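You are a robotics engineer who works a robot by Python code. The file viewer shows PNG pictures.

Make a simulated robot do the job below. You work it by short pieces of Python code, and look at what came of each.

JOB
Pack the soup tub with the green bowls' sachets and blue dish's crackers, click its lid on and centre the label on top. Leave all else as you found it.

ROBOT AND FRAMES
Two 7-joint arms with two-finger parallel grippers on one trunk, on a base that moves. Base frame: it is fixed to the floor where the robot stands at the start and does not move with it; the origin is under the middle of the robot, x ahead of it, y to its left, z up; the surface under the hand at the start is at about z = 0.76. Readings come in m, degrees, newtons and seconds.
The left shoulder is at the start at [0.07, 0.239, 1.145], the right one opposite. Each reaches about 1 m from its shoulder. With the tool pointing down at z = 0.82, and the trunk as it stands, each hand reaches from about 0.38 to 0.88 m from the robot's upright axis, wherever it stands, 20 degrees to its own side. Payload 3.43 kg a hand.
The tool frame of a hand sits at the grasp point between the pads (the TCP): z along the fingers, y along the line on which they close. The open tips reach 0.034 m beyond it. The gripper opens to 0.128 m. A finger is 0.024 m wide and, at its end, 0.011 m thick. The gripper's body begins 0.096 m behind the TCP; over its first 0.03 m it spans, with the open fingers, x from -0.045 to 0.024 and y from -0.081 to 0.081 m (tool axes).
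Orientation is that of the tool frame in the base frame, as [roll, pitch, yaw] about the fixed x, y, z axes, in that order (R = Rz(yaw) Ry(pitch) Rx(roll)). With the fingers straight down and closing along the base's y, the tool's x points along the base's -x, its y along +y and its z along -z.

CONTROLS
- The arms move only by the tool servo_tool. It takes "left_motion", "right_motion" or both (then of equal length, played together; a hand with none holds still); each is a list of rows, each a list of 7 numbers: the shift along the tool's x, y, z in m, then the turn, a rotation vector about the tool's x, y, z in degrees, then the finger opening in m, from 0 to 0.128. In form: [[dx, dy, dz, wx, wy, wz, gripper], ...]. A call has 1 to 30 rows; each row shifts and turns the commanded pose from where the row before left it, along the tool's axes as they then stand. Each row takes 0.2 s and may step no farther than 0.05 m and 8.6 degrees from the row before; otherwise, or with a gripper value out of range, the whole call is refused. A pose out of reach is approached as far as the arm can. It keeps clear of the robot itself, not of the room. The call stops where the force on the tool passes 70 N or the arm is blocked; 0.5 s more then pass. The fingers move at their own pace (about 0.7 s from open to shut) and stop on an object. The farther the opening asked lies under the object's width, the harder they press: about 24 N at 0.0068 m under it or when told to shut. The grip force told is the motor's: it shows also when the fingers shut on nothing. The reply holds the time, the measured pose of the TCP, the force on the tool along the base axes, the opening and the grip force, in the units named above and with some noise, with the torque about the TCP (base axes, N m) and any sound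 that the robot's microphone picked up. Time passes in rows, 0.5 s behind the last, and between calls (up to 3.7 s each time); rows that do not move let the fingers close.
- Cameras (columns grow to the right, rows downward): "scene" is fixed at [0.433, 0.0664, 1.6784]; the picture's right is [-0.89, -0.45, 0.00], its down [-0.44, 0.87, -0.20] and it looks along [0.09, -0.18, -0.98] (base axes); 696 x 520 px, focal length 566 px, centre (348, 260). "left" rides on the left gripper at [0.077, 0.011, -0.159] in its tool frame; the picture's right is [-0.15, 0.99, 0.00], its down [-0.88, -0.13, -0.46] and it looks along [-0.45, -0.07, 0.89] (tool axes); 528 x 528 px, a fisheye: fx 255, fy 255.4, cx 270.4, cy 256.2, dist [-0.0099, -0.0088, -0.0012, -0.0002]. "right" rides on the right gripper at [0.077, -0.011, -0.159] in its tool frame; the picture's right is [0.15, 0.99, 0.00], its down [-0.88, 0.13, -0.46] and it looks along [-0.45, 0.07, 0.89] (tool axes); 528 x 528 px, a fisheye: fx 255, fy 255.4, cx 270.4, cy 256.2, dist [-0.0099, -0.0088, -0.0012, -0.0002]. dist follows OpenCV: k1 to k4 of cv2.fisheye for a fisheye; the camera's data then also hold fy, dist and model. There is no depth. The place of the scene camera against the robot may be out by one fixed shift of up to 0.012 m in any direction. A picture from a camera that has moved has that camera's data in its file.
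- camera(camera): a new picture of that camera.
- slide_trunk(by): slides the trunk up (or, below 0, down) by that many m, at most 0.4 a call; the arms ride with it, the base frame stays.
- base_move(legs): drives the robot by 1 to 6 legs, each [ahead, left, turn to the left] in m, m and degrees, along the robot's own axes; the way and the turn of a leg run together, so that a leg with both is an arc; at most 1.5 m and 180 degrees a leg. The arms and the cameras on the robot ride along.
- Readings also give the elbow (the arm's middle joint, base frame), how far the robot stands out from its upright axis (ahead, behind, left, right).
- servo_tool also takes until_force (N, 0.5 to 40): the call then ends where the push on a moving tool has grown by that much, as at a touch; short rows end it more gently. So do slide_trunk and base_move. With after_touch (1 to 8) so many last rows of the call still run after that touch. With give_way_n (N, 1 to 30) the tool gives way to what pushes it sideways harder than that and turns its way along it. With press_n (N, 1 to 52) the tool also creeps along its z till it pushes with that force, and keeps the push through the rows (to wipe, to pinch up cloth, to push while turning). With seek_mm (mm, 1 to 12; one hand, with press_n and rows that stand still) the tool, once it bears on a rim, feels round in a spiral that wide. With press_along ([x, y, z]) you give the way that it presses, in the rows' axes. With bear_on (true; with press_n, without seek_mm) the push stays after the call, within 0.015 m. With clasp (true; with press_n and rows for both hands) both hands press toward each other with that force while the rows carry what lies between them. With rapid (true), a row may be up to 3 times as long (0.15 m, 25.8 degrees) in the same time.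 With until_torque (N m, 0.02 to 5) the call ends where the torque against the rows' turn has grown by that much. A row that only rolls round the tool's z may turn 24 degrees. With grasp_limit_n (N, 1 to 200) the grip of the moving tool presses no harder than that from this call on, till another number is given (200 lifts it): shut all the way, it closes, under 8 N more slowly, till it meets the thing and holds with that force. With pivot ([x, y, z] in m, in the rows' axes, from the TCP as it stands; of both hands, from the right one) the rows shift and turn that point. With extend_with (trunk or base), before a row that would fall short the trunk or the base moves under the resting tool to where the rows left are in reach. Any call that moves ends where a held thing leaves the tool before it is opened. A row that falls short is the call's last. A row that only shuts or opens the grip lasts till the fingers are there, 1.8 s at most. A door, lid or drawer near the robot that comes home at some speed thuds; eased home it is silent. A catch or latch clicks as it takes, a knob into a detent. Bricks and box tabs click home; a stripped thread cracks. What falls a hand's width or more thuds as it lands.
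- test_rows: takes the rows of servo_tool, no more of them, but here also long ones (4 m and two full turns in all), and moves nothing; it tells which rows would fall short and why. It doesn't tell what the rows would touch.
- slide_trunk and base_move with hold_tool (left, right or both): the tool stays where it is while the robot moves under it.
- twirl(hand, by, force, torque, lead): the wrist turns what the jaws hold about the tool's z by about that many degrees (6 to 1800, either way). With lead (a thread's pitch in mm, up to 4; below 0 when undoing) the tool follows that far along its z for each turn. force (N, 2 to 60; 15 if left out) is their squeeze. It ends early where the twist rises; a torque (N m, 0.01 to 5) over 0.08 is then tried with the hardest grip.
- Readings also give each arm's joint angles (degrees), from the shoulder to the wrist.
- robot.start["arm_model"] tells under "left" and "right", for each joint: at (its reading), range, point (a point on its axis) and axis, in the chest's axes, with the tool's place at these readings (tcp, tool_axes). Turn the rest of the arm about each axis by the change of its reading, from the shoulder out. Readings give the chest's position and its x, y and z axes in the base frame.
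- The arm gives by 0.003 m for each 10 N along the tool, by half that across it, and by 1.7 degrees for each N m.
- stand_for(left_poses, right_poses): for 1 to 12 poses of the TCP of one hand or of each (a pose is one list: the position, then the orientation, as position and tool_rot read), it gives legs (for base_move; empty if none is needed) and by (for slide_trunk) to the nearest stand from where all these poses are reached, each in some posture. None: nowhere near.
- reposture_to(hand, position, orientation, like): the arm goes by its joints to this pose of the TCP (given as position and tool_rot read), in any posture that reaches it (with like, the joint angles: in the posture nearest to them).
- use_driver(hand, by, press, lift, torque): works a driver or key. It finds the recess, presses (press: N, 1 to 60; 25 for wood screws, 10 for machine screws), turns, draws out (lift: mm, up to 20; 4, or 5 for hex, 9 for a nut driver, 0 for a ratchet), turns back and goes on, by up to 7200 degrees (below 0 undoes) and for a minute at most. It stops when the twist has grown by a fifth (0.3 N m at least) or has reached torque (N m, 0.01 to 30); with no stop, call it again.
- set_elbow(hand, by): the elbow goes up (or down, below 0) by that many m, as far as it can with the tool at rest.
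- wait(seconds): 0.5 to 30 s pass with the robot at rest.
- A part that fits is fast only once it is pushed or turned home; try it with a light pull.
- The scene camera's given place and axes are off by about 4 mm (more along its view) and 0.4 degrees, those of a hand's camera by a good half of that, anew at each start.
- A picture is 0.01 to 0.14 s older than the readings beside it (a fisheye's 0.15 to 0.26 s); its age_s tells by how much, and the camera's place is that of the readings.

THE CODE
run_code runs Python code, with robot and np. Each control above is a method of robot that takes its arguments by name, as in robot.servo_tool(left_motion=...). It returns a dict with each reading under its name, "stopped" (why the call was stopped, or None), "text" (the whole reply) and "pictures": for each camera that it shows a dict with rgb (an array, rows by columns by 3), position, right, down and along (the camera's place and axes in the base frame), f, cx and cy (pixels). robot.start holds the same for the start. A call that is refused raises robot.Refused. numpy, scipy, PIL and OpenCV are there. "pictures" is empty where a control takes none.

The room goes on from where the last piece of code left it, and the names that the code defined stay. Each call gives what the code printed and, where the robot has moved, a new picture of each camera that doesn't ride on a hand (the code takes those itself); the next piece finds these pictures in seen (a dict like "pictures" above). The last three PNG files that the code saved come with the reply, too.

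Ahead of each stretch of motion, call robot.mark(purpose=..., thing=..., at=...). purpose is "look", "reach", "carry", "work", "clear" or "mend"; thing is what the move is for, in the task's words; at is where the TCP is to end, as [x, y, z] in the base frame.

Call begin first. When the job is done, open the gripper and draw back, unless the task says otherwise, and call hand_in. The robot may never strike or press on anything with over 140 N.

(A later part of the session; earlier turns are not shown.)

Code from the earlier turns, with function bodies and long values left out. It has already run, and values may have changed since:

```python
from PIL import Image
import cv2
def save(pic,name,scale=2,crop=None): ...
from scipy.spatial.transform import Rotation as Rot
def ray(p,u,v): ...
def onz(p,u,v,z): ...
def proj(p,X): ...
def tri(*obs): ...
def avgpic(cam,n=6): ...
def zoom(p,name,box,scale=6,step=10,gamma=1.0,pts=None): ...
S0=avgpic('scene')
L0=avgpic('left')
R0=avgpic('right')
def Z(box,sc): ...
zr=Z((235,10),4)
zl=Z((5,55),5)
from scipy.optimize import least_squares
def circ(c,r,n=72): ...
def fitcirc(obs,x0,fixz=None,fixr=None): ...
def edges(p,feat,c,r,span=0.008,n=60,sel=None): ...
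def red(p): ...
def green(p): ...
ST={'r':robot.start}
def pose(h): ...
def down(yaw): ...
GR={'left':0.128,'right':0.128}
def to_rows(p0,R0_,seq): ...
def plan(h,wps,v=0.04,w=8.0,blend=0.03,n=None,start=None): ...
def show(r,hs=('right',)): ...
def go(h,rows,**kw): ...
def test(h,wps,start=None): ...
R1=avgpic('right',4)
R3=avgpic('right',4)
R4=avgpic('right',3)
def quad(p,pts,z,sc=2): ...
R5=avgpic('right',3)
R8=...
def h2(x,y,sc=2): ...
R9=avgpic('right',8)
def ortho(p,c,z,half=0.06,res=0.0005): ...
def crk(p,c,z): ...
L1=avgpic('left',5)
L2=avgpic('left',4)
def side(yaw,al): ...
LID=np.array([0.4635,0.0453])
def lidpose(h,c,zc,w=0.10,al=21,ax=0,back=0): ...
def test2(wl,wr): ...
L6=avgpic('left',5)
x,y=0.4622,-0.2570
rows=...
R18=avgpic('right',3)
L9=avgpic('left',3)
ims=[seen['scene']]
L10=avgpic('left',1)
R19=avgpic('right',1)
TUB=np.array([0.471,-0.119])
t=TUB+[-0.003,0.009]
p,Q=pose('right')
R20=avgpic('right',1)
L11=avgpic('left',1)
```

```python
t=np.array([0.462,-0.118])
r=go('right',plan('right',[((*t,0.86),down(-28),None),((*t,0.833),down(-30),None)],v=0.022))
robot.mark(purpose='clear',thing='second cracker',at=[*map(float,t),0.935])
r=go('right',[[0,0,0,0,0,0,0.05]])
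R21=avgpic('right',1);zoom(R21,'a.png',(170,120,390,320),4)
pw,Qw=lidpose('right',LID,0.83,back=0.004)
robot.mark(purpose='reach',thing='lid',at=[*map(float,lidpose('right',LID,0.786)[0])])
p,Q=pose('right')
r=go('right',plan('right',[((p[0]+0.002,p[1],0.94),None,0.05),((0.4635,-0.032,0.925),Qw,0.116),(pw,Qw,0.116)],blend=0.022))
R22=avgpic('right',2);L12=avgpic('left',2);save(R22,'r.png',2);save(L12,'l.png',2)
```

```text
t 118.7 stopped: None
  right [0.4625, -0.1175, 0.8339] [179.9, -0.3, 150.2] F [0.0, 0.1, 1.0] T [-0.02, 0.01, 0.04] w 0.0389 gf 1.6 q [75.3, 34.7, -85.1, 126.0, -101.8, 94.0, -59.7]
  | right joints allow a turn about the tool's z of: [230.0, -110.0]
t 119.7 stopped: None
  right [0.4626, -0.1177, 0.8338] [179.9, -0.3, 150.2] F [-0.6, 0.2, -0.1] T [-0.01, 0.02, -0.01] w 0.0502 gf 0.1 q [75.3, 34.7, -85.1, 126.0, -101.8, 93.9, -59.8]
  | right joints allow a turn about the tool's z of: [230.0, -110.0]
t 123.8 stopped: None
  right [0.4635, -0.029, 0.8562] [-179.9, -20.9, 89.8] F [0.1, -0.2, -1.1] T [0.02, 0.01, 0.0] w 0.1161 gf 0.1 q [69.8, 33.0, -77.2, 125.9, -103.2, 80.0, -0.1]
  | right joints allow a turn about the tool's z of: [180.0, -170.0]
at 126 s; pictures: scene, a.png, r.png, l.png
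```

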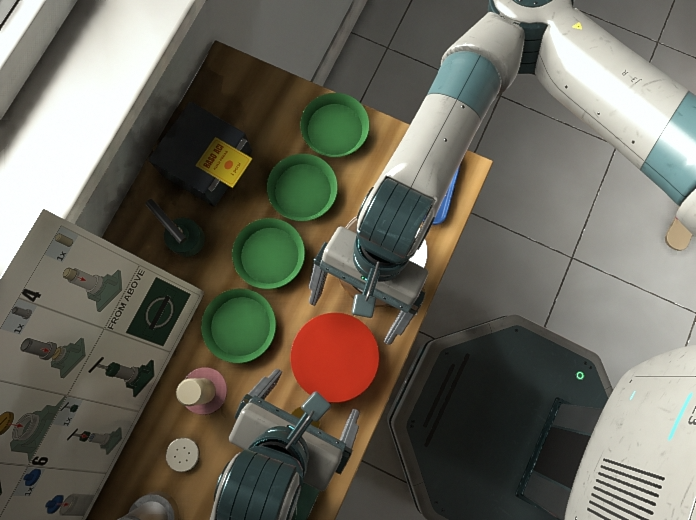

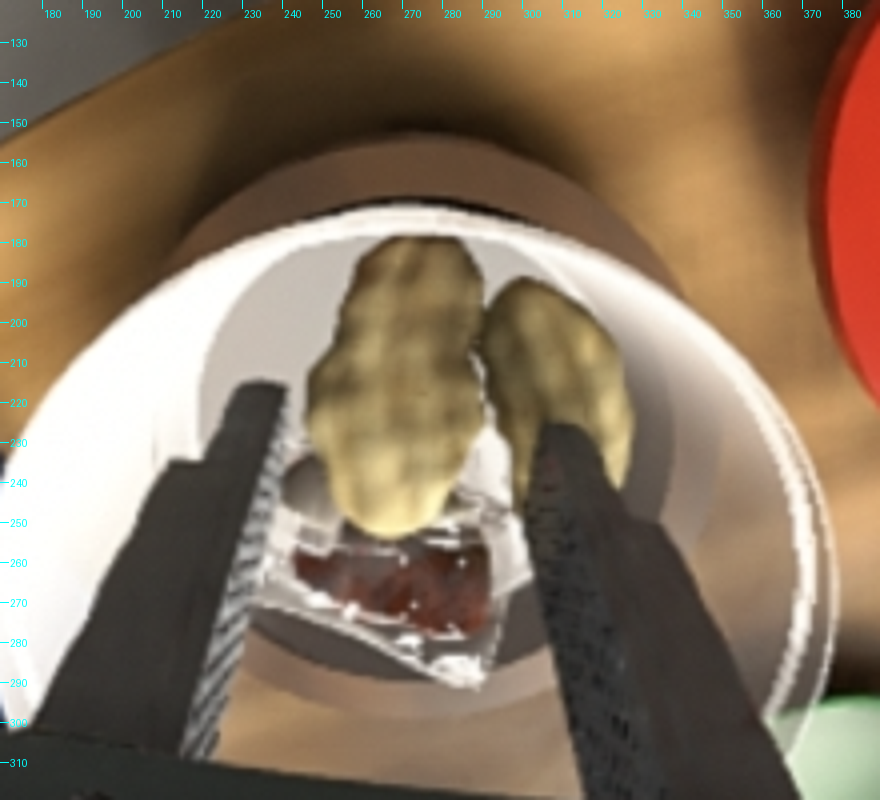

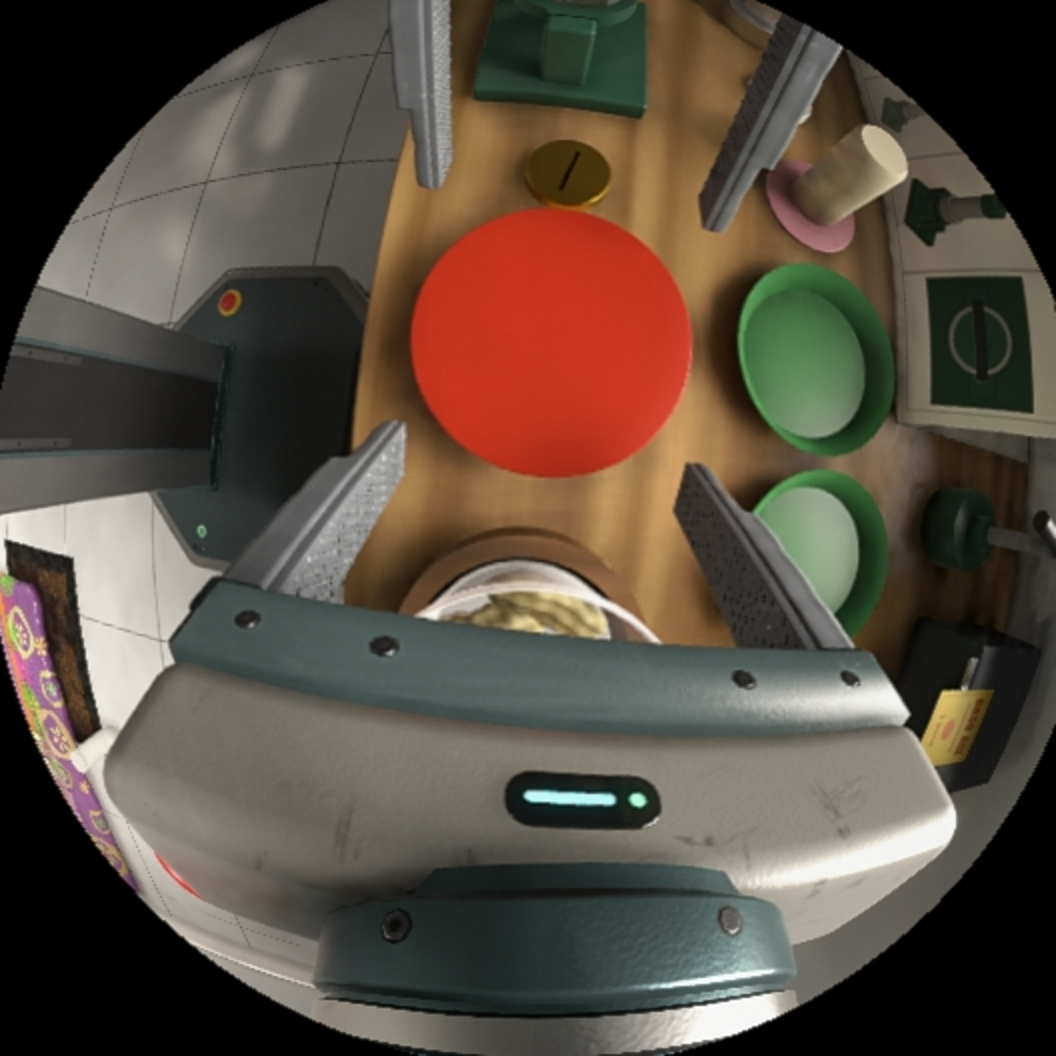

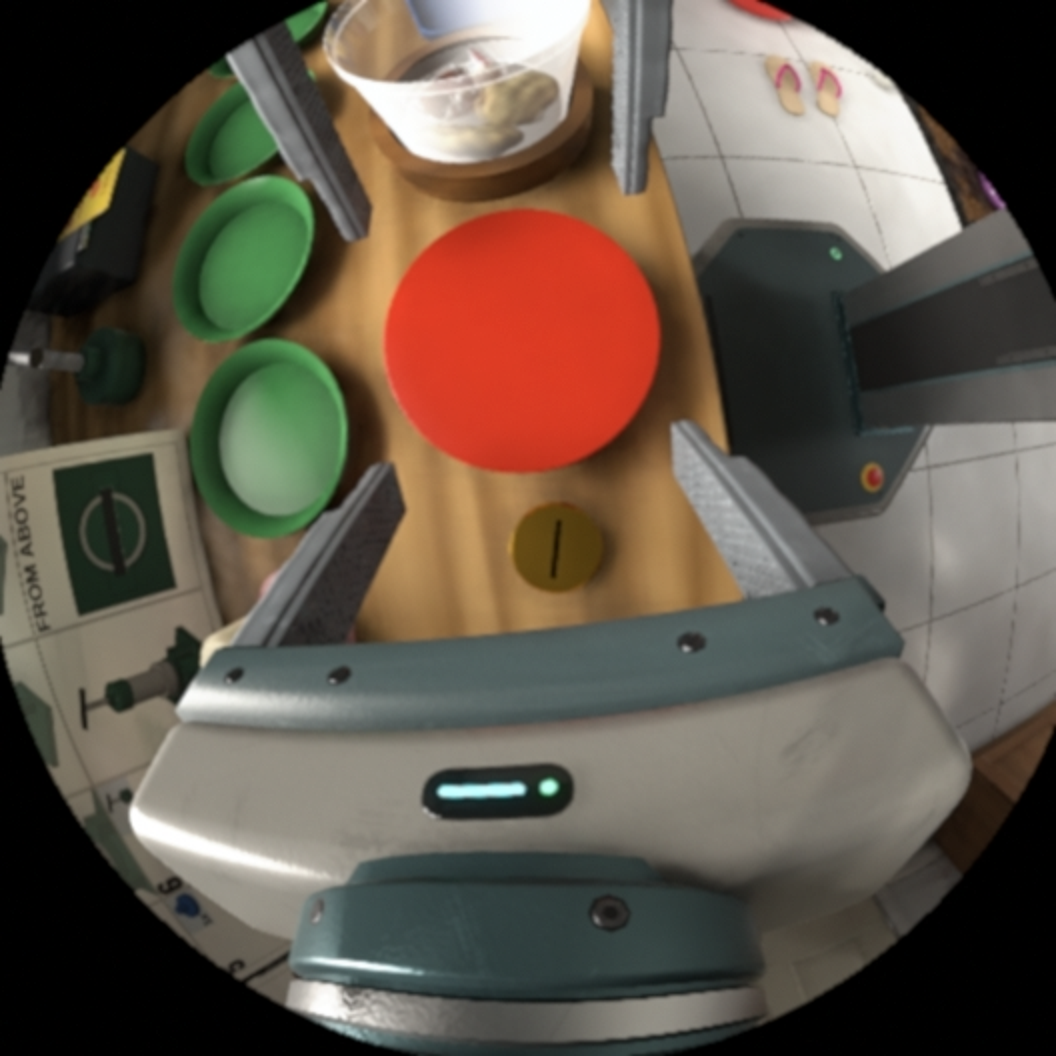

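```python
def redl(p):
    a=p['rgb'].astype(float); return np.clip(a[...,0]-1.45*a[...,1],0,None)
def grl(p):
    a=p['rgb'].astype(float); return a[...,1]-0.95*a[...,0]
def visible(p,uv):
    if p.get('model')!='fisheye': return np.ones(len(uv),bool)
    return (np.hypot(uv[:,0]-270.4,uv[:,1]-256.2)<262)&(uv[:,1]<282)&(uv[:,1]>3)&(uv[:,0]<524)
c0=[0.4635,0.0453,0.794]
lidobs=[]
for nm,p in dict(S0=S0,L0=L0,R3=R3,R4=R4,R9=R9,L1=L1,L2=L2,L6=L6,R22=R22,R8=R8,L12=L12).items():
    uv=edges(p,redl(p),c0,0.069,span=0.011,n=40,sel=(lambda a:30<a<230) if nm=='R8' else None);uv=uv[visible(p,uv)];lidobs.append((nm[0],p,uv))
def dirs(p,uv): return np.array([ray(p,u,v)[1] for u,v in uv])
def axes(p):
    A=np.array([p['right'],p['down'],p['along']]).T;U,_,Vt=np.linalg.svd(A);return U@Vt
def corr(p,k,x=None):
    x=CAL if x is None else x;i='SLR'.index(k)*6;A=axes(p);q=dict(p)
    B=A@Rot.from_rotvec(x[i:i+3]).as_matrix();q['position']=np.array(p['position'])+A@x[i+3:i+6];q['right'],q['down'],q['along']=B.T;return q
pl,Ql=pose('left');pr,Qr=pose('right');print(pl,pr)
tl=np.array([pl+Ql.apply([sx*0.012,sy*0.058,0.034]) for sx in(1,-1) for sy in (-1,1)])
tr=np.array([pr+Qr.apply([sx*0.012,sy*0.058,0.034]) for sx in(1,-1) for sy in (-1,1)])
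zoom(R22,'a.png',(170,65,385,275),5,pts=np.vstack([tl,tr]),gamma=0.7)
zoom(L12,'b.png',(155,65,370,275),5,pts=np.vstack([tl,tr]),gamma=0.7)
```

```text
[0.461  0.1233 0.8586] [ 0.4635 -0.029   0.8562]
at 126 s; pictures: a.png, b.png
```

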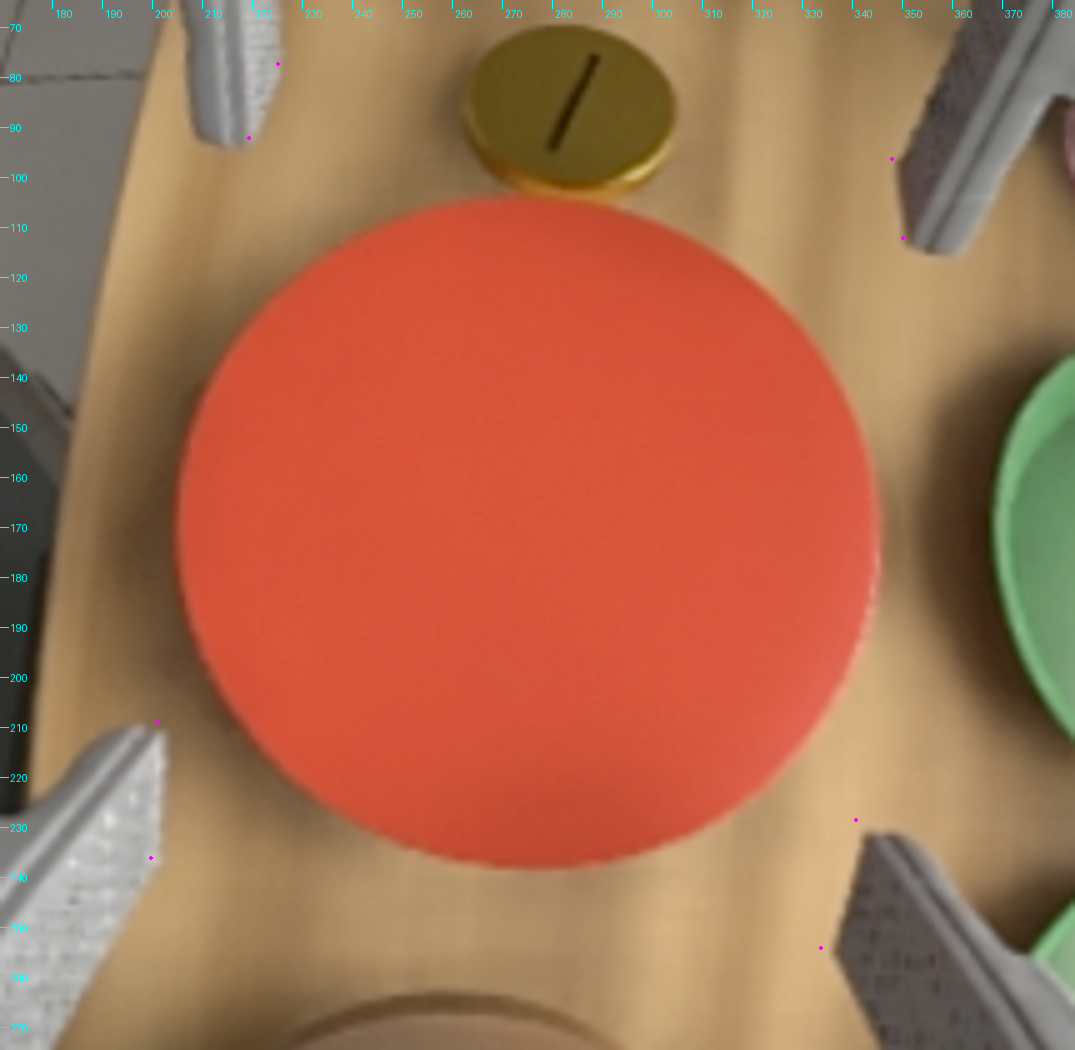

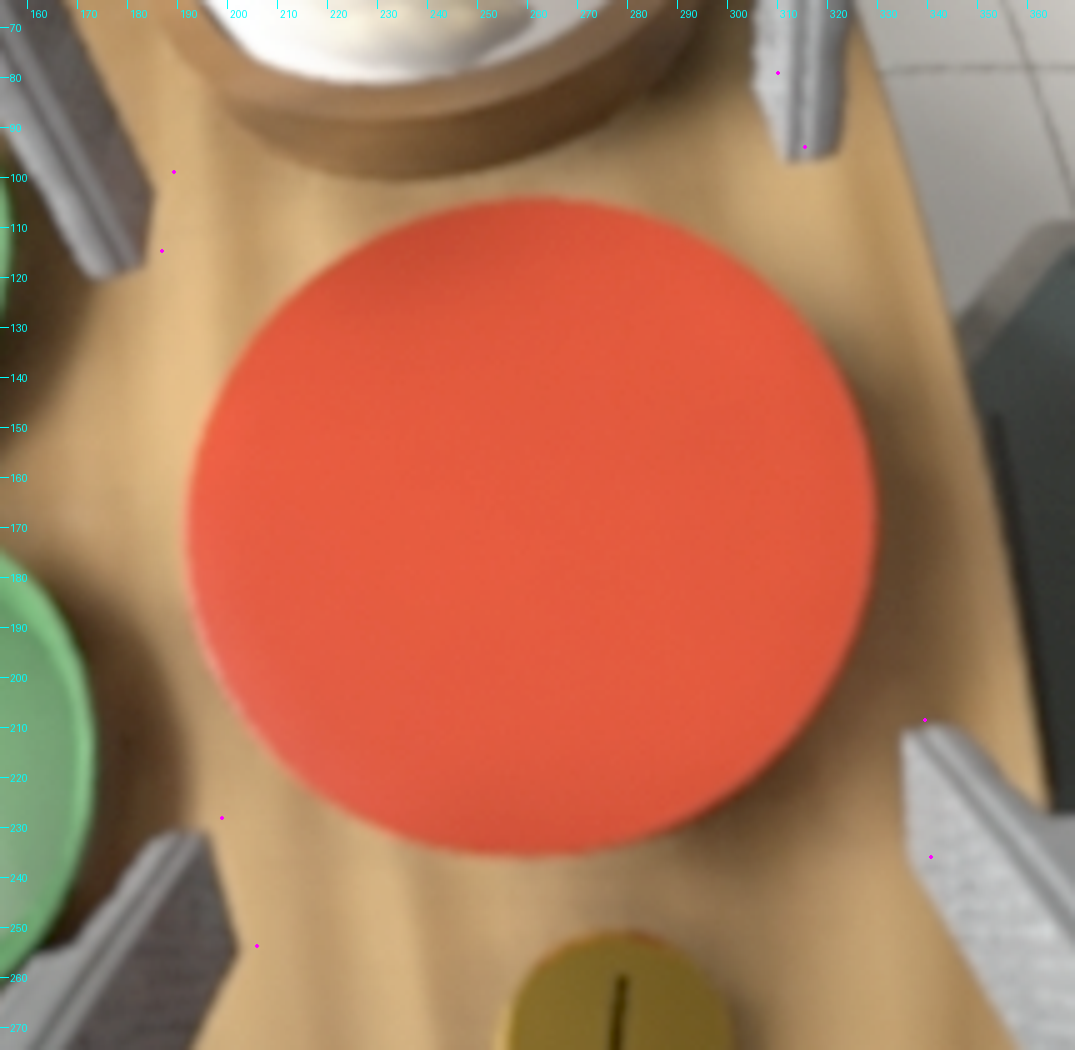

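```python
zR=Z((170,65),5);zL=Z((155,65),5)
allt=np.vstack([tl,tr])
tipobs=[]
for k,p,zz,pts in [('R',R22,zR,[(251,146),(283,68),(905,245),(896,165),(166,732),(161,863),(866,832),(833,953)]),('L',L12,zL,[(145,266),(156,189),(785,162),(752,89),(207,833),(240,953),(901,732),(908,864)])]:
    pr_=proj(p,allt)
    for q in pts:
        uv=np.array(zz(*q));i=np.argmin(np.linalg.norm(pr_-uv,axis=1));tipobs.append((k,p,uv,allt[i]))
z1=Z((365,0),6);z9=Z((0,145),5);za=Z((135,90),7);zb_=Z((55,270),10)
ptobs={'lab_fr':[('S',S0,za(826,481)),('R',R1,z1(106,452)),('R',R9,z9(384,184)),('L',L0,zb_(243,258))],
'lab_fl':[('S',S0,za(686,690)),('R',R1,z1(116,90)),('R',R9,z9(583,553)),('L',L0,zb_(460,258))],
'lab_br':[('S',S0,za(565,326)),('R',R1,z1(551,628)),('R',R9,z9(164,416)),('R',R0,zr(471,1187))],
'lab_bl':[('S',S0,za(421,529)),('R',R1,z1(556,297)),('R',R9,z9(331,705))],
'lab_dot':[('S',S0,za(657,523)),('R',R1,z1(300,328)),('R',R9,z9(371,452)),('L',L0,zb_(400,380))],
'bar_r':[('R',R1,z1(262,662)),('R',R9,z9(247,141)),('S',S0,za(787,357))],
'box_r':[('R',R1,z1(92,745)),('R',R9,z9(459,54))],
'coin':[('S',S0,h2(608,846)),('R',R3,h2(790,95)),('L',L0,zl(1040,223)),('R',R22,zR(574,103)),('L',L12,h2(556,548))]}
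X0=[tri(*[(p,*uv) for k,p,uv in v])[0] for v in ptobs.values()]
bobs=[]
for j,c in enumerate([(0.636,-0.054,0.781),(0.6225,0.07,0.781)]):
    for nm,p in ([dict(S0=S0,L0=L0,R3=R3,R5=R5,L1=L1,L2=L2,L6=L6,R0=R0),dict(S0=S0,R3=R3,R4=R4,L6=L6,R22=R22)][j]).items():
        uv=edges(p,green(p),c,0.0585,span=0.007,n=30);uv=uv[visible(p,uv)];bobs.append((j,nm[0],p,uv))
def camdirs(p,uv): return dirs(p,uv)@axes(p)
lidd=[(k,p,camdirs(p,uv)) for k,p,uv in lidobs];bd=[(j,k,p,camdirs(p,uv)) for j,k,p,uv in bobs]
def cres(q,d,c,r,h=0):
    D=d@np.array([q['right'],q['down'],q['along']]);o=q['position'];out=[]
    for z in np.linspace(c[2]-h,c[2],3):
        s=(z-o[2])/D[:,2];X=o+D*s[:,None];out.append(np.hypot(X[:,0]-c[0],X[:,1]-c[1])-r)
    return np.min(out,0)*q['f']/s
def res(x):
    o=[x[:18]/np.array([.007]*3+[.008]*3+([.005]*3+[.0025]*3)*2)]
    for k,p,uv,X in tipobs: o.append((proj(corr(p,k,x),X)[0]-uv)/0.8)
    for k,p,d in lidd: o.append(cres(corr(p,k,x),d,x[18:21],x[21],x[22])/1.5)
    for j,k,p,d in bd: o.append(cres(corr(p,k,x),d,[*x[23+2*j:25+2*j],x[27]],x[28])/2.5)
    for i,v in enumerate(ptobs.values()):
        for k,p,uv in v: o.append((proj(corr(p,k,x),x[29+3*i:32+3*i])[0]-uv)/1.0)
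    return np.concatenate(o)
x0=np.concatenate([np.zeros(18),[0.4635,0.0453,0.795,0.068,0.008,0.636,-0.054,0.6225,0.07,0.781,0.0585],np.ravel(X0)])
s=least_squares(res,x0,loss='soft_l1',x_scale=0.001);CAL=s.x
print(CAL[:18].reshape(3,6));print('lid',CAL[18:23]);print('bowls',CAL[23:29])
for i,k in enumerate(ptobs):print(k,CAL[29+3*i:32+3*i])
print(np.std(res(CAL)))
print([round(float(np.std(cres(corr(p,k),d,CAL[18:21],CAL[21],CAL[22]))),2) for k,p,d in lidd])
print(np.array([proj(corr(p,k),X)[0]-uv for k,p,uv,X in tipobs]).round(1).tolist())
```

```text
[[-0.0014  0.0009 -0.0081  0.0019  0.001   0.0039]
 [ 0.0006  0.0048 -0.002   0.0024 -0.0012 -0.0024]
 [-0.0055  0.0048 -0.0026 -0.002  -0.0023 -0.0009]]
lid [0.462  0.0462 0.7948 0.0679 0.0105]
bowls [ 0.634  -0.0525  0.6198  0.0723  0.7785  0.0593]
lab_fr [ 0.7188 -0.168   0.8305]
lab_fl [ 0.7223 -0.1112  0.8309]
lab_br [ 0.7901 -0.1726  0.8312]
lab_bl [ 0.7944 -0.1163  0.8305]
lab_dot [ 0.747  -0.1415  0.8313]
bar_r [ 0.7428 -0.1911  0.8271]
box_r [ 0.7512 -0.2002  0.7565]
coin [0.4583 0.1568 0.7656]
0.6760113090172932
[0.26, 0.58, 0.43, 1.27, 2.51, 2.1, 1.53, 0.2, 0.28, 3.73, 0.26]
[[1.1, -0.8], [0.5, -0.2], [1.0, 0.3], [0.7, 0.3], [-0.4, -0.6], [-0.7, 0.1], [-1.1, -0.6], [-1.6, 0.4], [0.8, -0.5], [1.1, -1.0], [0.2, -0.5], [1.7, -0.7], [-0.1, -1.2], [0.2, 0.1], [0.2, -0.2], [-0.0, 0.4]]
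at 126 s; pictures: none, as the robot has not moved
```

```python
LID=np.array([0.4622,0.046])
def plan2(wl,wr,**kw):
    n=max(len(plan('left',wl,**kw)),len(plan('right',wr,**kw)))
    return plan('left',wl,n=n,**kw),plan('right',wr,n=n,**kw)
def go2(rl,rr,**kw):
    r=robot.servo_tool(left_motion=rl,right_motion=rr,**kw);ST['r']=r;GR['left']=rl[-1][6];GR['right']=rr[-1][6];show(r,('left','right'));return r
gl=lidpose('left',LID,0.7865);gr=lidpose('right',LID,0.7865)
robot.mark(purpose='reach',thing='lid',at=[*map(float,gr[0])])
print(gl[0],gr[0])
r=go2(*plan2([(gl[0]+[0,0,0.018],gl[1],0.116),(*gl,0.116)],[(gr[0]+[0,0,0.018],gr[1],0.116),(*gr,0.116)],v=0.012))
R23=avgpic('right',1);L13=avgpic('left',1);S9=avgpic('scene',1)
zoom(R23,'a.png',(160,65,395,325),4,gamma=0.7);zoom(L13,'b.png',(145,0,380,275),4,gamma=0.7)
```

```text
[0.4622 0.1155 0.8139] [ 0.4622 -0.0235  0.8139]
t 129.0 stopped: None
  left [0.4619, 0.1148, 0.8128] [-179.9, -20.8, -89.8] F [-0.5, 0.7, -0.7] T [0.01, 0.01, 0.0] w 0.116 gf 0.0 q [64.8, 45.5, -78.2, 127.5, -104.2, 74.8, -10.8]
  right [0.4623, -0.0252, 0.8154] [179.6, -21.1, 90.5] F [0.7, -1.0, 1.2] T [-0.04, -0.01, -0.01] w 0.1161 gf 0.1 q [65.8, 32.6, -79.5, 124.2, -108.4, 77.6, -2.1]
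  | left joints allow a turn about the tool's z of: [160.0, -190.0]
  | right joints allow a turn about the tool's z of: [190.0, -180.0]
at 131 s; pictures: scene, a.png, b.png
```

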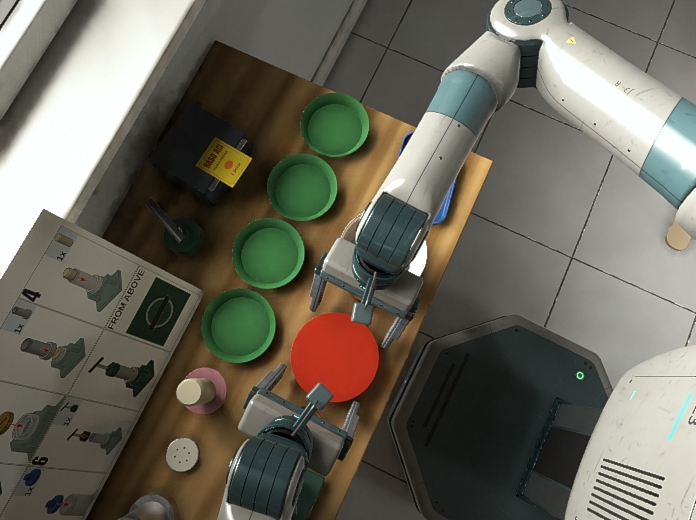

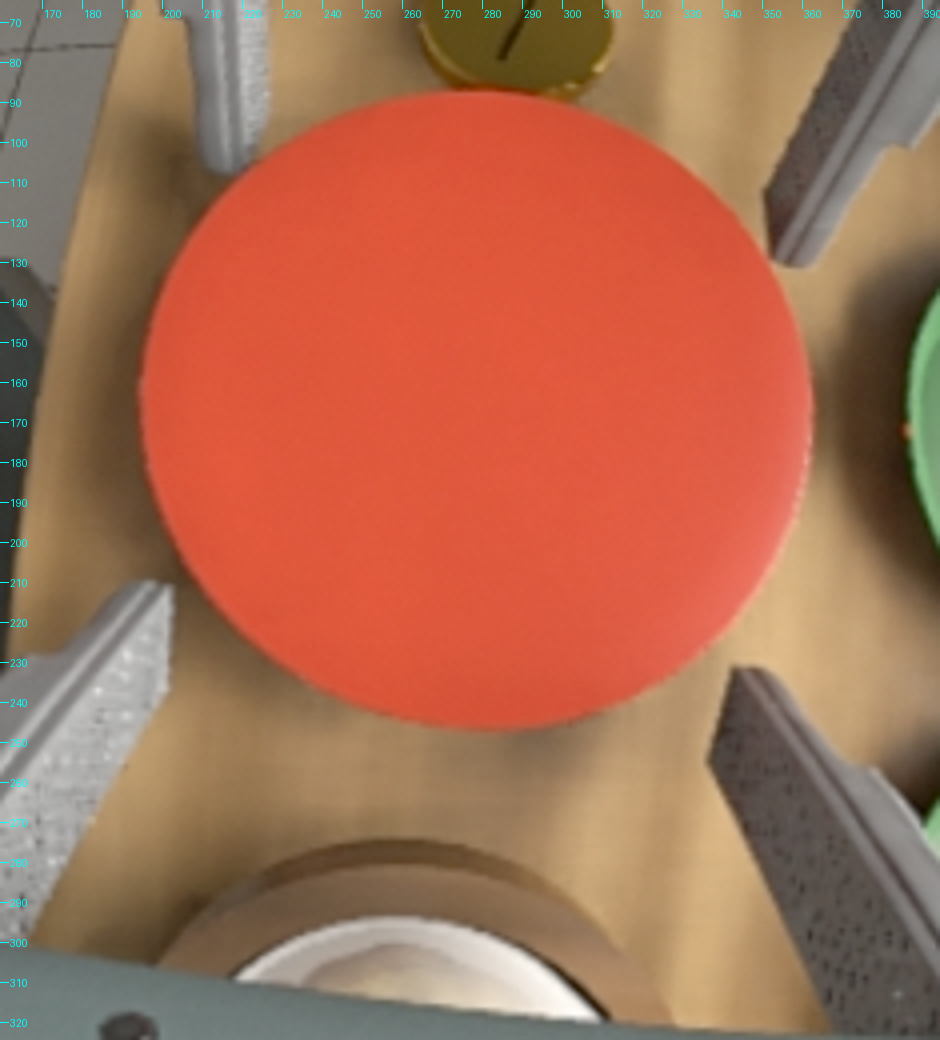

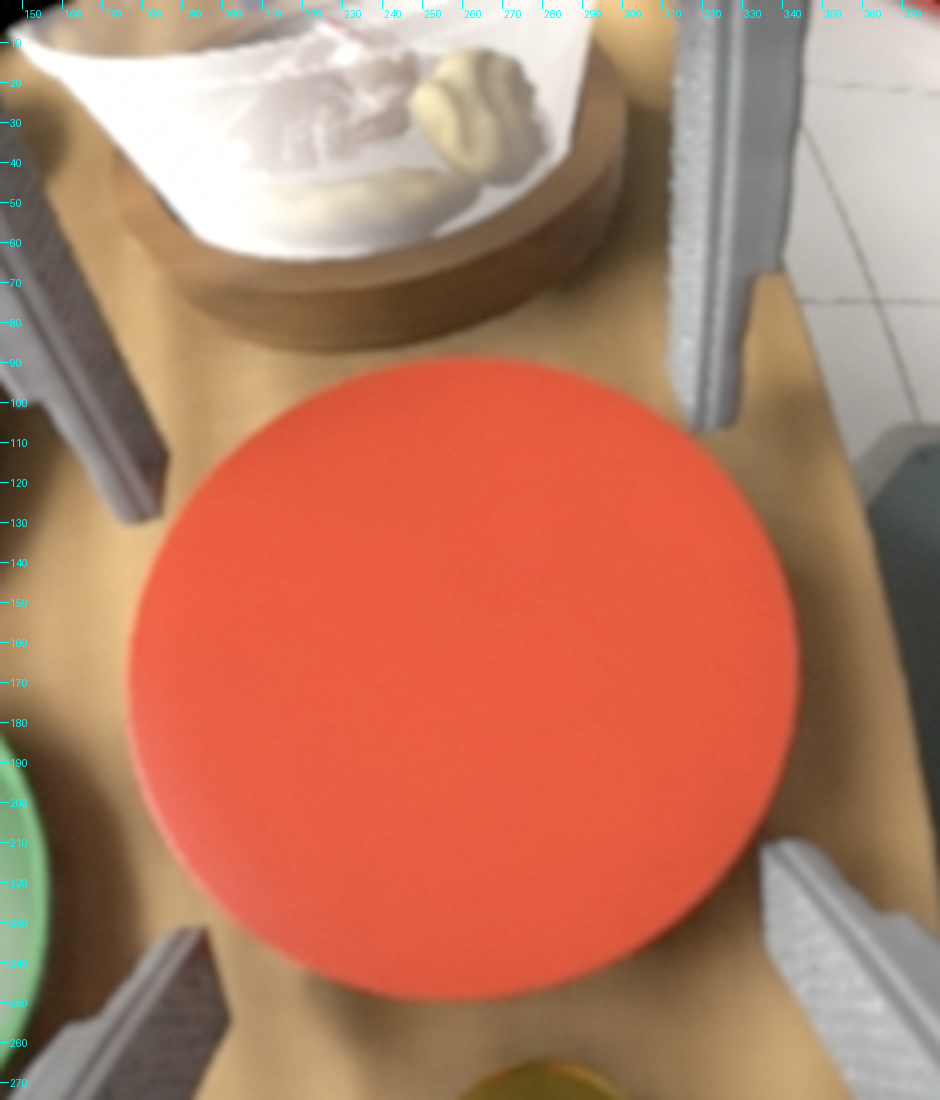

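```python
rl=to_rows(*pose('left'),[(gl[0]+[-0.0006,-0.0005,-0.0005],gl[1],0.110)]);rr=to_rows(*pose('right'),[(gr[0]+[0,0.0005,-0.0003],gr[1],0.110)])
more=[[0,0,0,0,0,0,g] for g in (0.106,0.102,0.098,0.094,0.090,0.090)]
r=go2(rl+more,rr+more,grasp_limit_n=8)
R24=avgpic('right',1);L14=avgpic('left',1)
zoom(R24,'a.png',(160,65,395,325),3,gamma=0.7);zoom(L14,'b.png',(145,0,380,275),3,gamma=0.7)
```

```text
Traceback (most recent call last):
  File "code38", line 3, in <module>
    r=go2(rl+more,rr+more,grasp_limit_n=8)
  File "code37", line 6, in go2
    r=robot.servo_tool(left_motion=rl,right_motion=rr,**kw);ST['r']=r;GR['left']=rl[-1][6];GR['right']=rr[-1][6];show(r,('left','right'));return r
Refused: the controller broke the call off; the robot may have moved
at 137 s; pictures: scene
```

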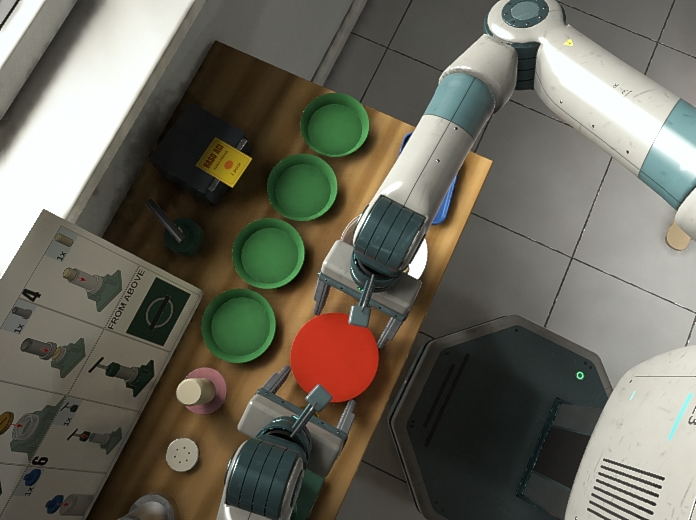

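```python
r=robot.wait(seconds=0.5);ST['r']=r;show(r,('left','right'))
R24=avgpic('right',1);L14=avgpic('left',1)
zoom(R24,'a.png',(160,65,395,325),4,gamma=0.7);zoom(L14,'b.png',(145,0,380,275),4,gamma=0.7)
```

```text
t 141.9 stopped: None
  left [0.4618, 0.1146, 0.8133] [179.9, -21.6, -90.4] F [-0.6, -0.8, -0.3] T [0.0, 0.03, 0.0] w 0.1009 gf 0.1 q [64.7, 45.7, -78.0, 127.3, -103.7, 74.3, -11.9]
  right [0.4627, -0.0218, 0.8131] [-179.7, -20.9, 89.8] F [0.7, 0.3, 0.6] T [-0.01, 0.02, 0.0] w 0.1011 gf 0.1 q [65.7, 32.1, -79.7, 123.7, -108.3, 77.8, -1.4]
at 143 s; pictures: scene, a.png, b.png
```

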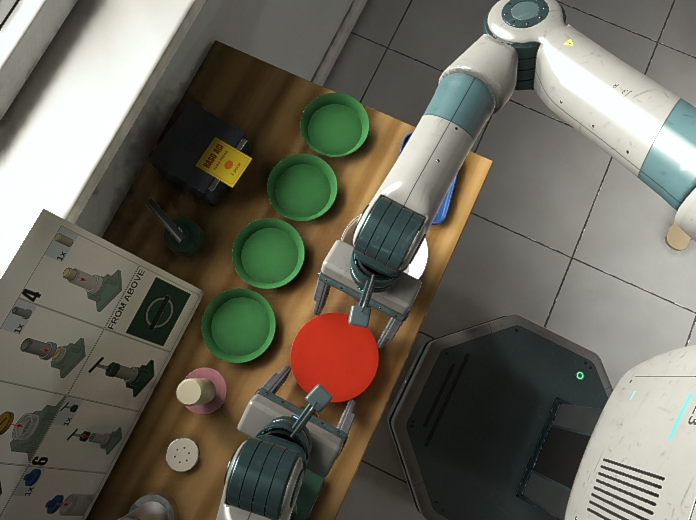

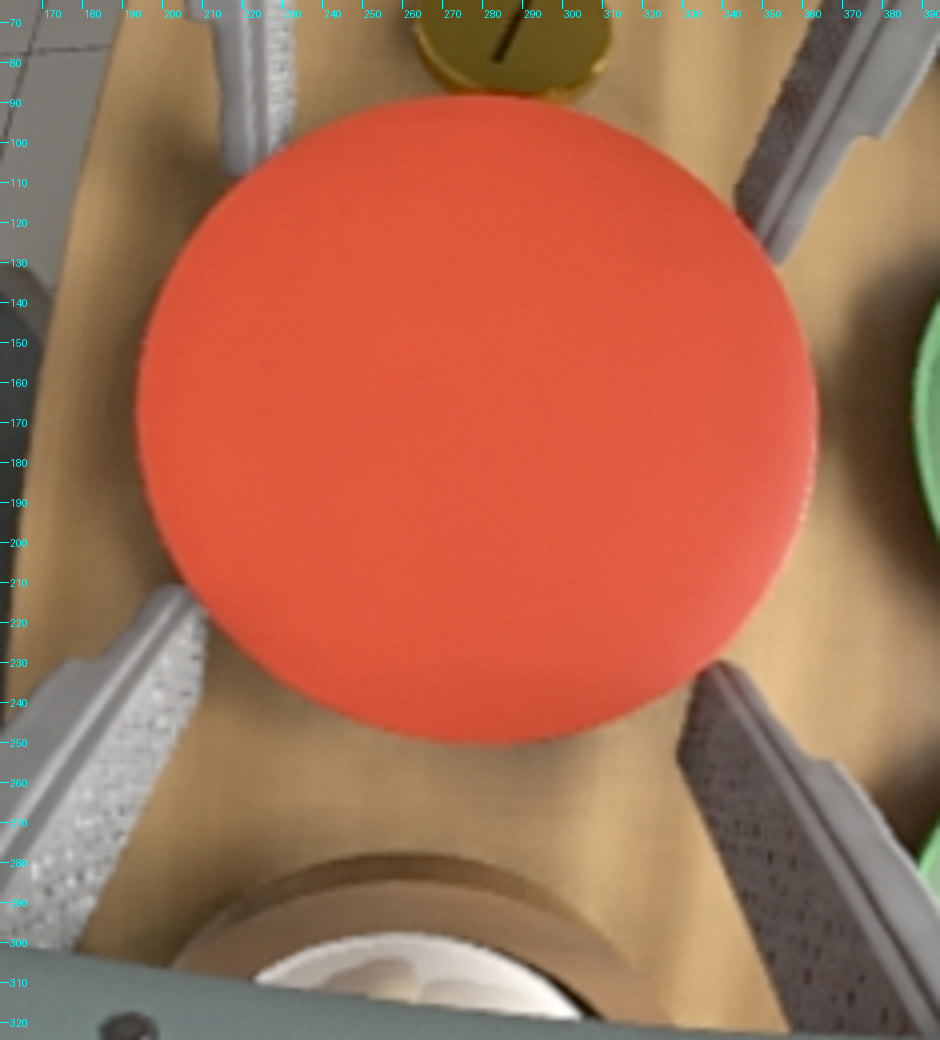

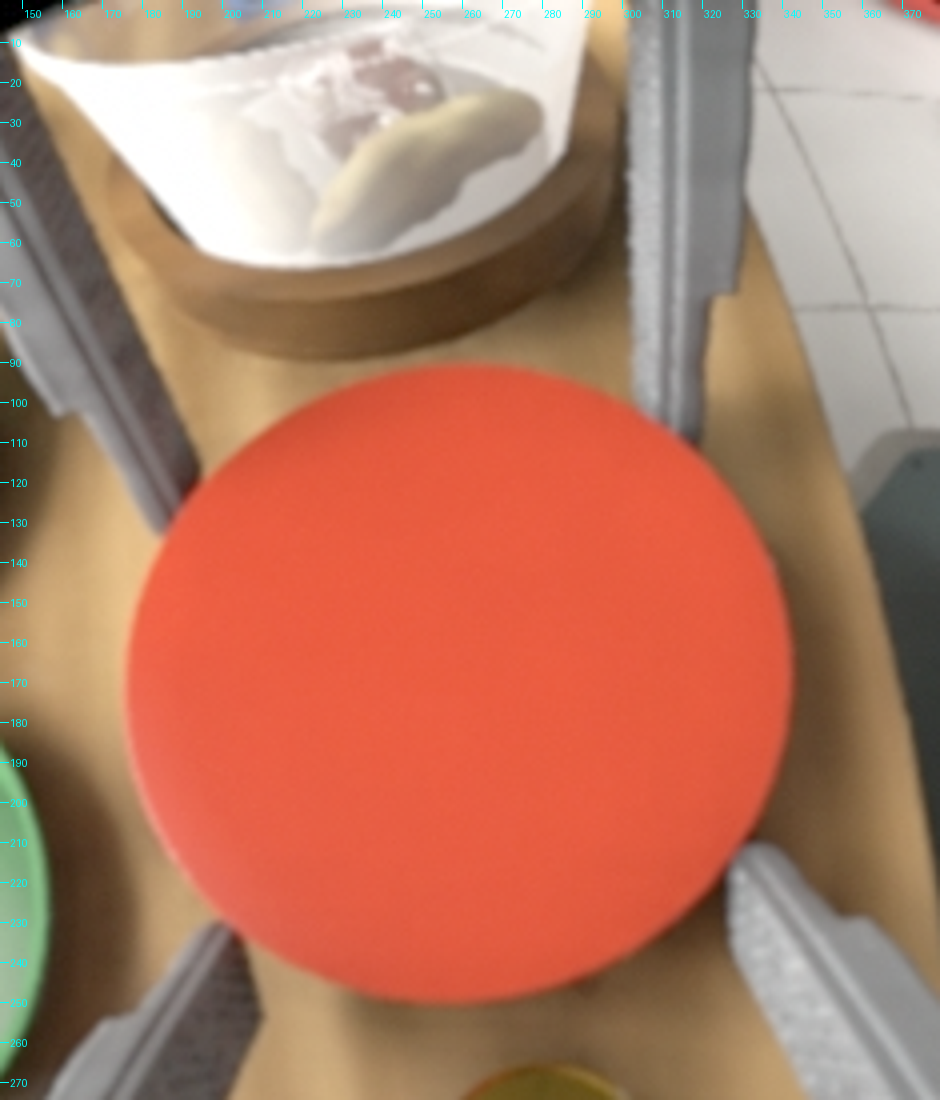

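```python
import time
t0=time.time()
more=[[0,0,0,0,0,0,g] for g in (0.096,0.091)]
try:
    r=go2(more,more,grasp_limit_n=9)
finally:
    print(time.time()-t0,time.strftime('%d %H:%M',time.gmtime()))
R25=avgpic('right',1);L15=avgpic('left',1)
zoom(R25,'a.png',(160,65,395,325),3,gamma=0.7);zoom(L15,'b.png',(145,0,380,275),3,gamma=0.7)
```

```text
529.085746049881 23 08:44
Traceback (most recent call last):
  File "code40", line 5, in <module>
    r=go2(more,more,grasp_limit_n=9)
  File "code37", line 6, in go2
    r=robot.servo_tool(left_motion=rl,right_motion=rr,**kw);ST['r']=r;GR['left']=rl[-1][6];GR['right']=rr[-1][6];show(r,('left','right'));return r
Refused: the controller broke the call off; the robot may have moved
at 149 s; pictures: scene
```

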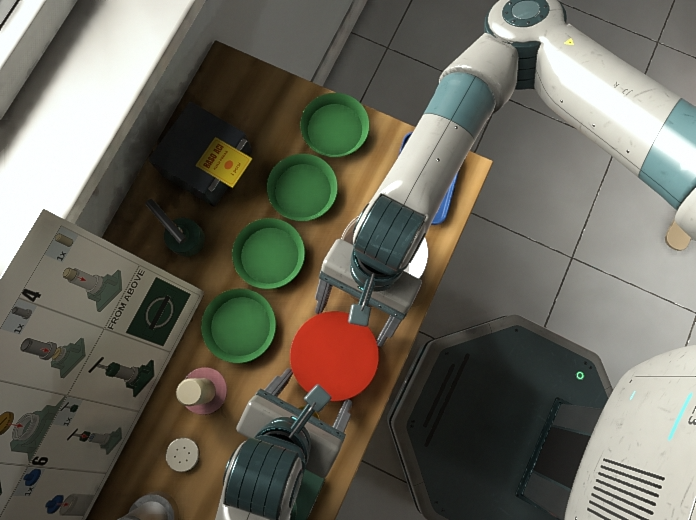

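```python
def cam(c):
    t0=time.time();p=robot.camera(camera=c)['pictures'][c];print('cam',c,round(time.time()-t0,1));return p
R25=cam('right')
t0=time.time(); r=robot.wait(seconds=0.5); ST['r']=r; show(r,('left','right')); print(time.time()-t0)
L15=cam('left')
zoom(R25,'a.png',(160,65,395,325),4,gamma=0.7);zoom(L15,'b.png',(145,0,380,275),4,gamma=0.7)
```

```text
cam right 368.2
t 154.2 stopped: None
  left [0.462, 0.1149, 0.8137] [179.9, -21.4, -90.1] F [-0.1, 1.8, 0.3] T [0.03, 0.01, -0.01] w 0.0963 gf 0.4 q [64.7, 45.8, -77.9, 127.3, -103.7, 74.3, -11.7]
  right [0.4624, -0.0226, 0.8133] [-179.6, -20.8, 89.7] F [0.4, -1.7, -0.2] T [-0.01, -0.02, 0.03] w 0.0958 gf 0.4 q [65.8, 32.1, -79.7, 123.7, -108.2, 78.0, -1.5]
85.31233739852905
cam left 21.6
at 155 s; pictures: scene, a.png, b.png
```

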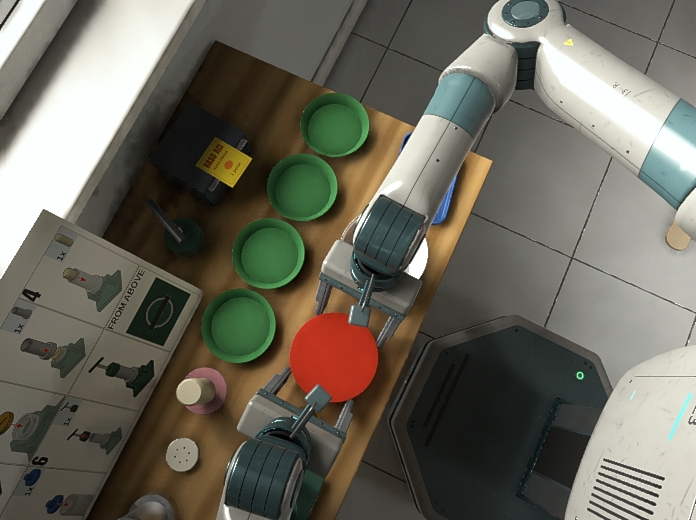

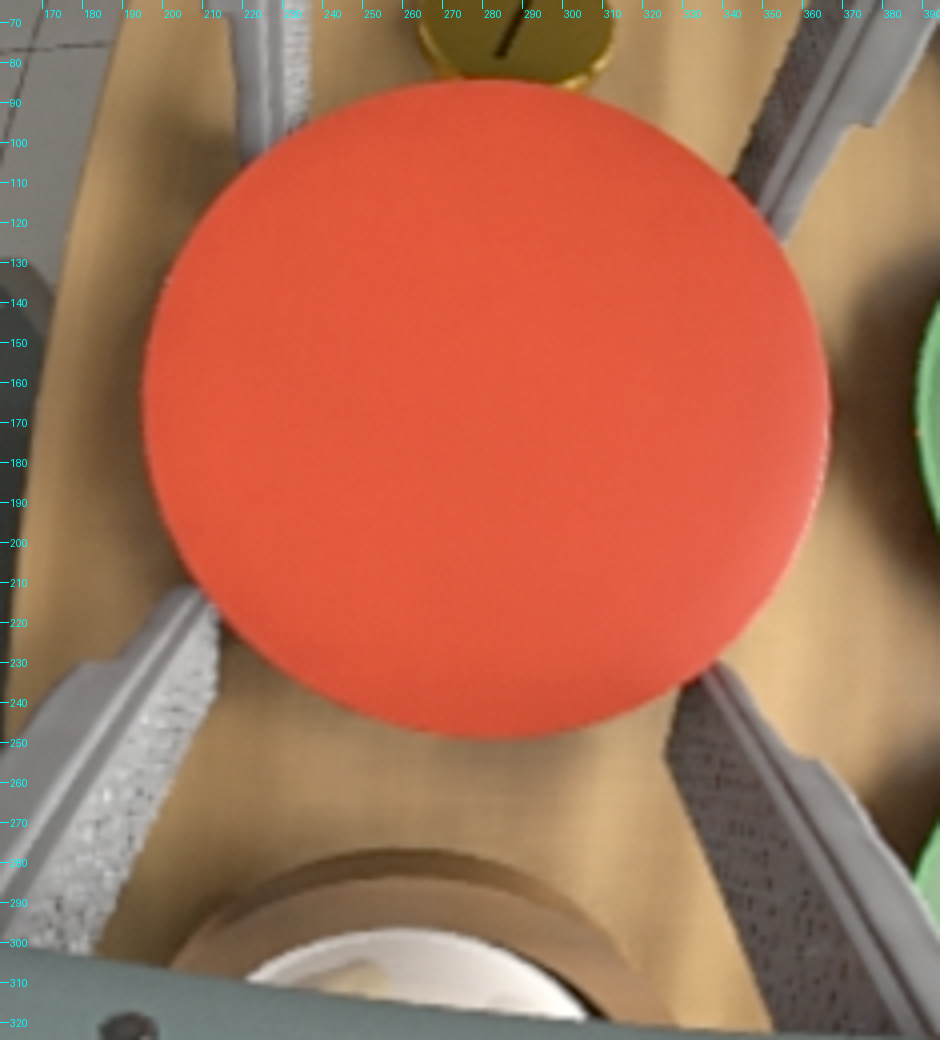

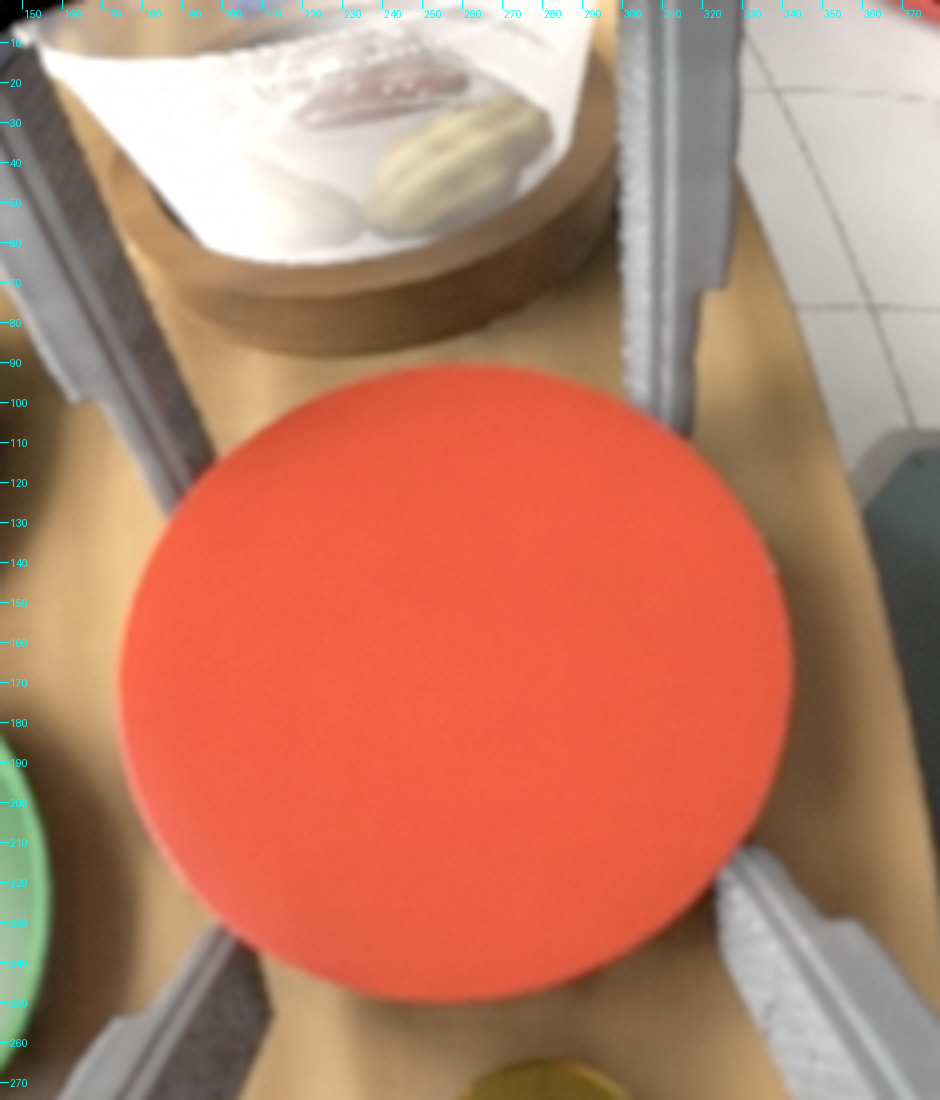

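```python
def fitlid(pics,c0,r=0.0679,span=0.008,n=60):
    ob=[]
    for k,p in pics:
        q=corr(p,k);uv=edges(q,redl(p),c0,r,span=span,n=n);uv=uv[visible(p,uv)];ob.append((q,dirs(q,uv)))
    def res(x,ob):
        nn=np.array([-x[3],-x[4],1.]);nn/=np.linalg.norm(nn);o=[]
        for q,D in ob:
            s=((x[:3]-q['position'])@nn)/(D@nn);X=q['position']+D*s[:,None];o.append(np.linalg.norm(X-x[:3],axis=1)-r)
        o.append(x[3:]*(0.002 if len(ob)>1 else 10));return np.concatenate(o)
    out=[]
    for o in [ob]+[[o] for o in ob]:
        s=least_squares(res,[*c0,0,0],args=(o,),loss='soft_l1',f_scale=0.0004);out.append(s.x);print('  lid',s.x[:3],'slope deg',np.degrees(s.x[3:]).round(1),round(float(np.std(s.fun)),5))
    return out
for a,b in [(R22,L12),(R23,L13),(R24,L14),(R25,L15)]:
    print();fitlid([('R',a),('L',b)],[0.462,0.046,0.795])
```

```text
lid [0.4614 0.0459 0.7952] slope deg [0.9 0.4] 0.0002
  lid [0.4617 0.0457 0.7959] slope deg [0. 0.] 0.00016
  lid [0.4617 0.0462 0.7952] slope deg [ 0. -0.] 0.00017

  lid [0.4623 0.0459 0.7976] slope deg [-2.   0.4] 0.00079
  lid [0.4621 0.0472 0.7965] slope deg [0. 0.] 0.00028
  lid [0.4609 0.0448 0.7958] slope deg [-0. -0.] 0.00014

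  lid [0.4628 0.0458 0.7978] slope deg [-2.2  1.9] 0.00101
  lid [0.4627 0.0474 0.7974] slope deg [0. 0.] 0.00029
  lid [0.4609 0.0449 0.7946] slope deg [-0. -0.] 0.0002

  lid [0.4634 0.0455 0.7993] slope deg [-1.   3.1] 0.00069
  lid [0.4633 0.0473 0.7998] slope deg [0. 0.] 0.00047
  lid [0.4626 0.0453 0.7966] slope deg [0. 0.] 0.00033
at 155 s; pictures: none, as the robot has not moved
```

```python
q=corr(R9,'R')
zoom(q,'a.png',(405,175,528,335),7,gamma=0.5,pts=np.vstack([circ((0.462,0.0462,0.7955),0.0679,72),circ((0.462,0.0462,0.7855),0.0679,36)]))
q=corr(R18,'R')
zoom(q,'b.png',(455,235,528,345),9,gamma=0.6,pts=np.vstack([circ((0.462,0.0462,0.7955),0.0679,72),circ((0.462,0.0462,0.7855),0.0679,36)]))
q=corr(L2,'L')
zoom(q,'c.png',(365,180,500,320),7,gamma=0.6,pts=np.vstack([circ((0.462,0.0462,0.7955),0.0679,72),circ((0.462,0.0462,0.7855),0.0679,36)]))
```

```text
at 155 s; pictures: a.png, b.png, c.png
```

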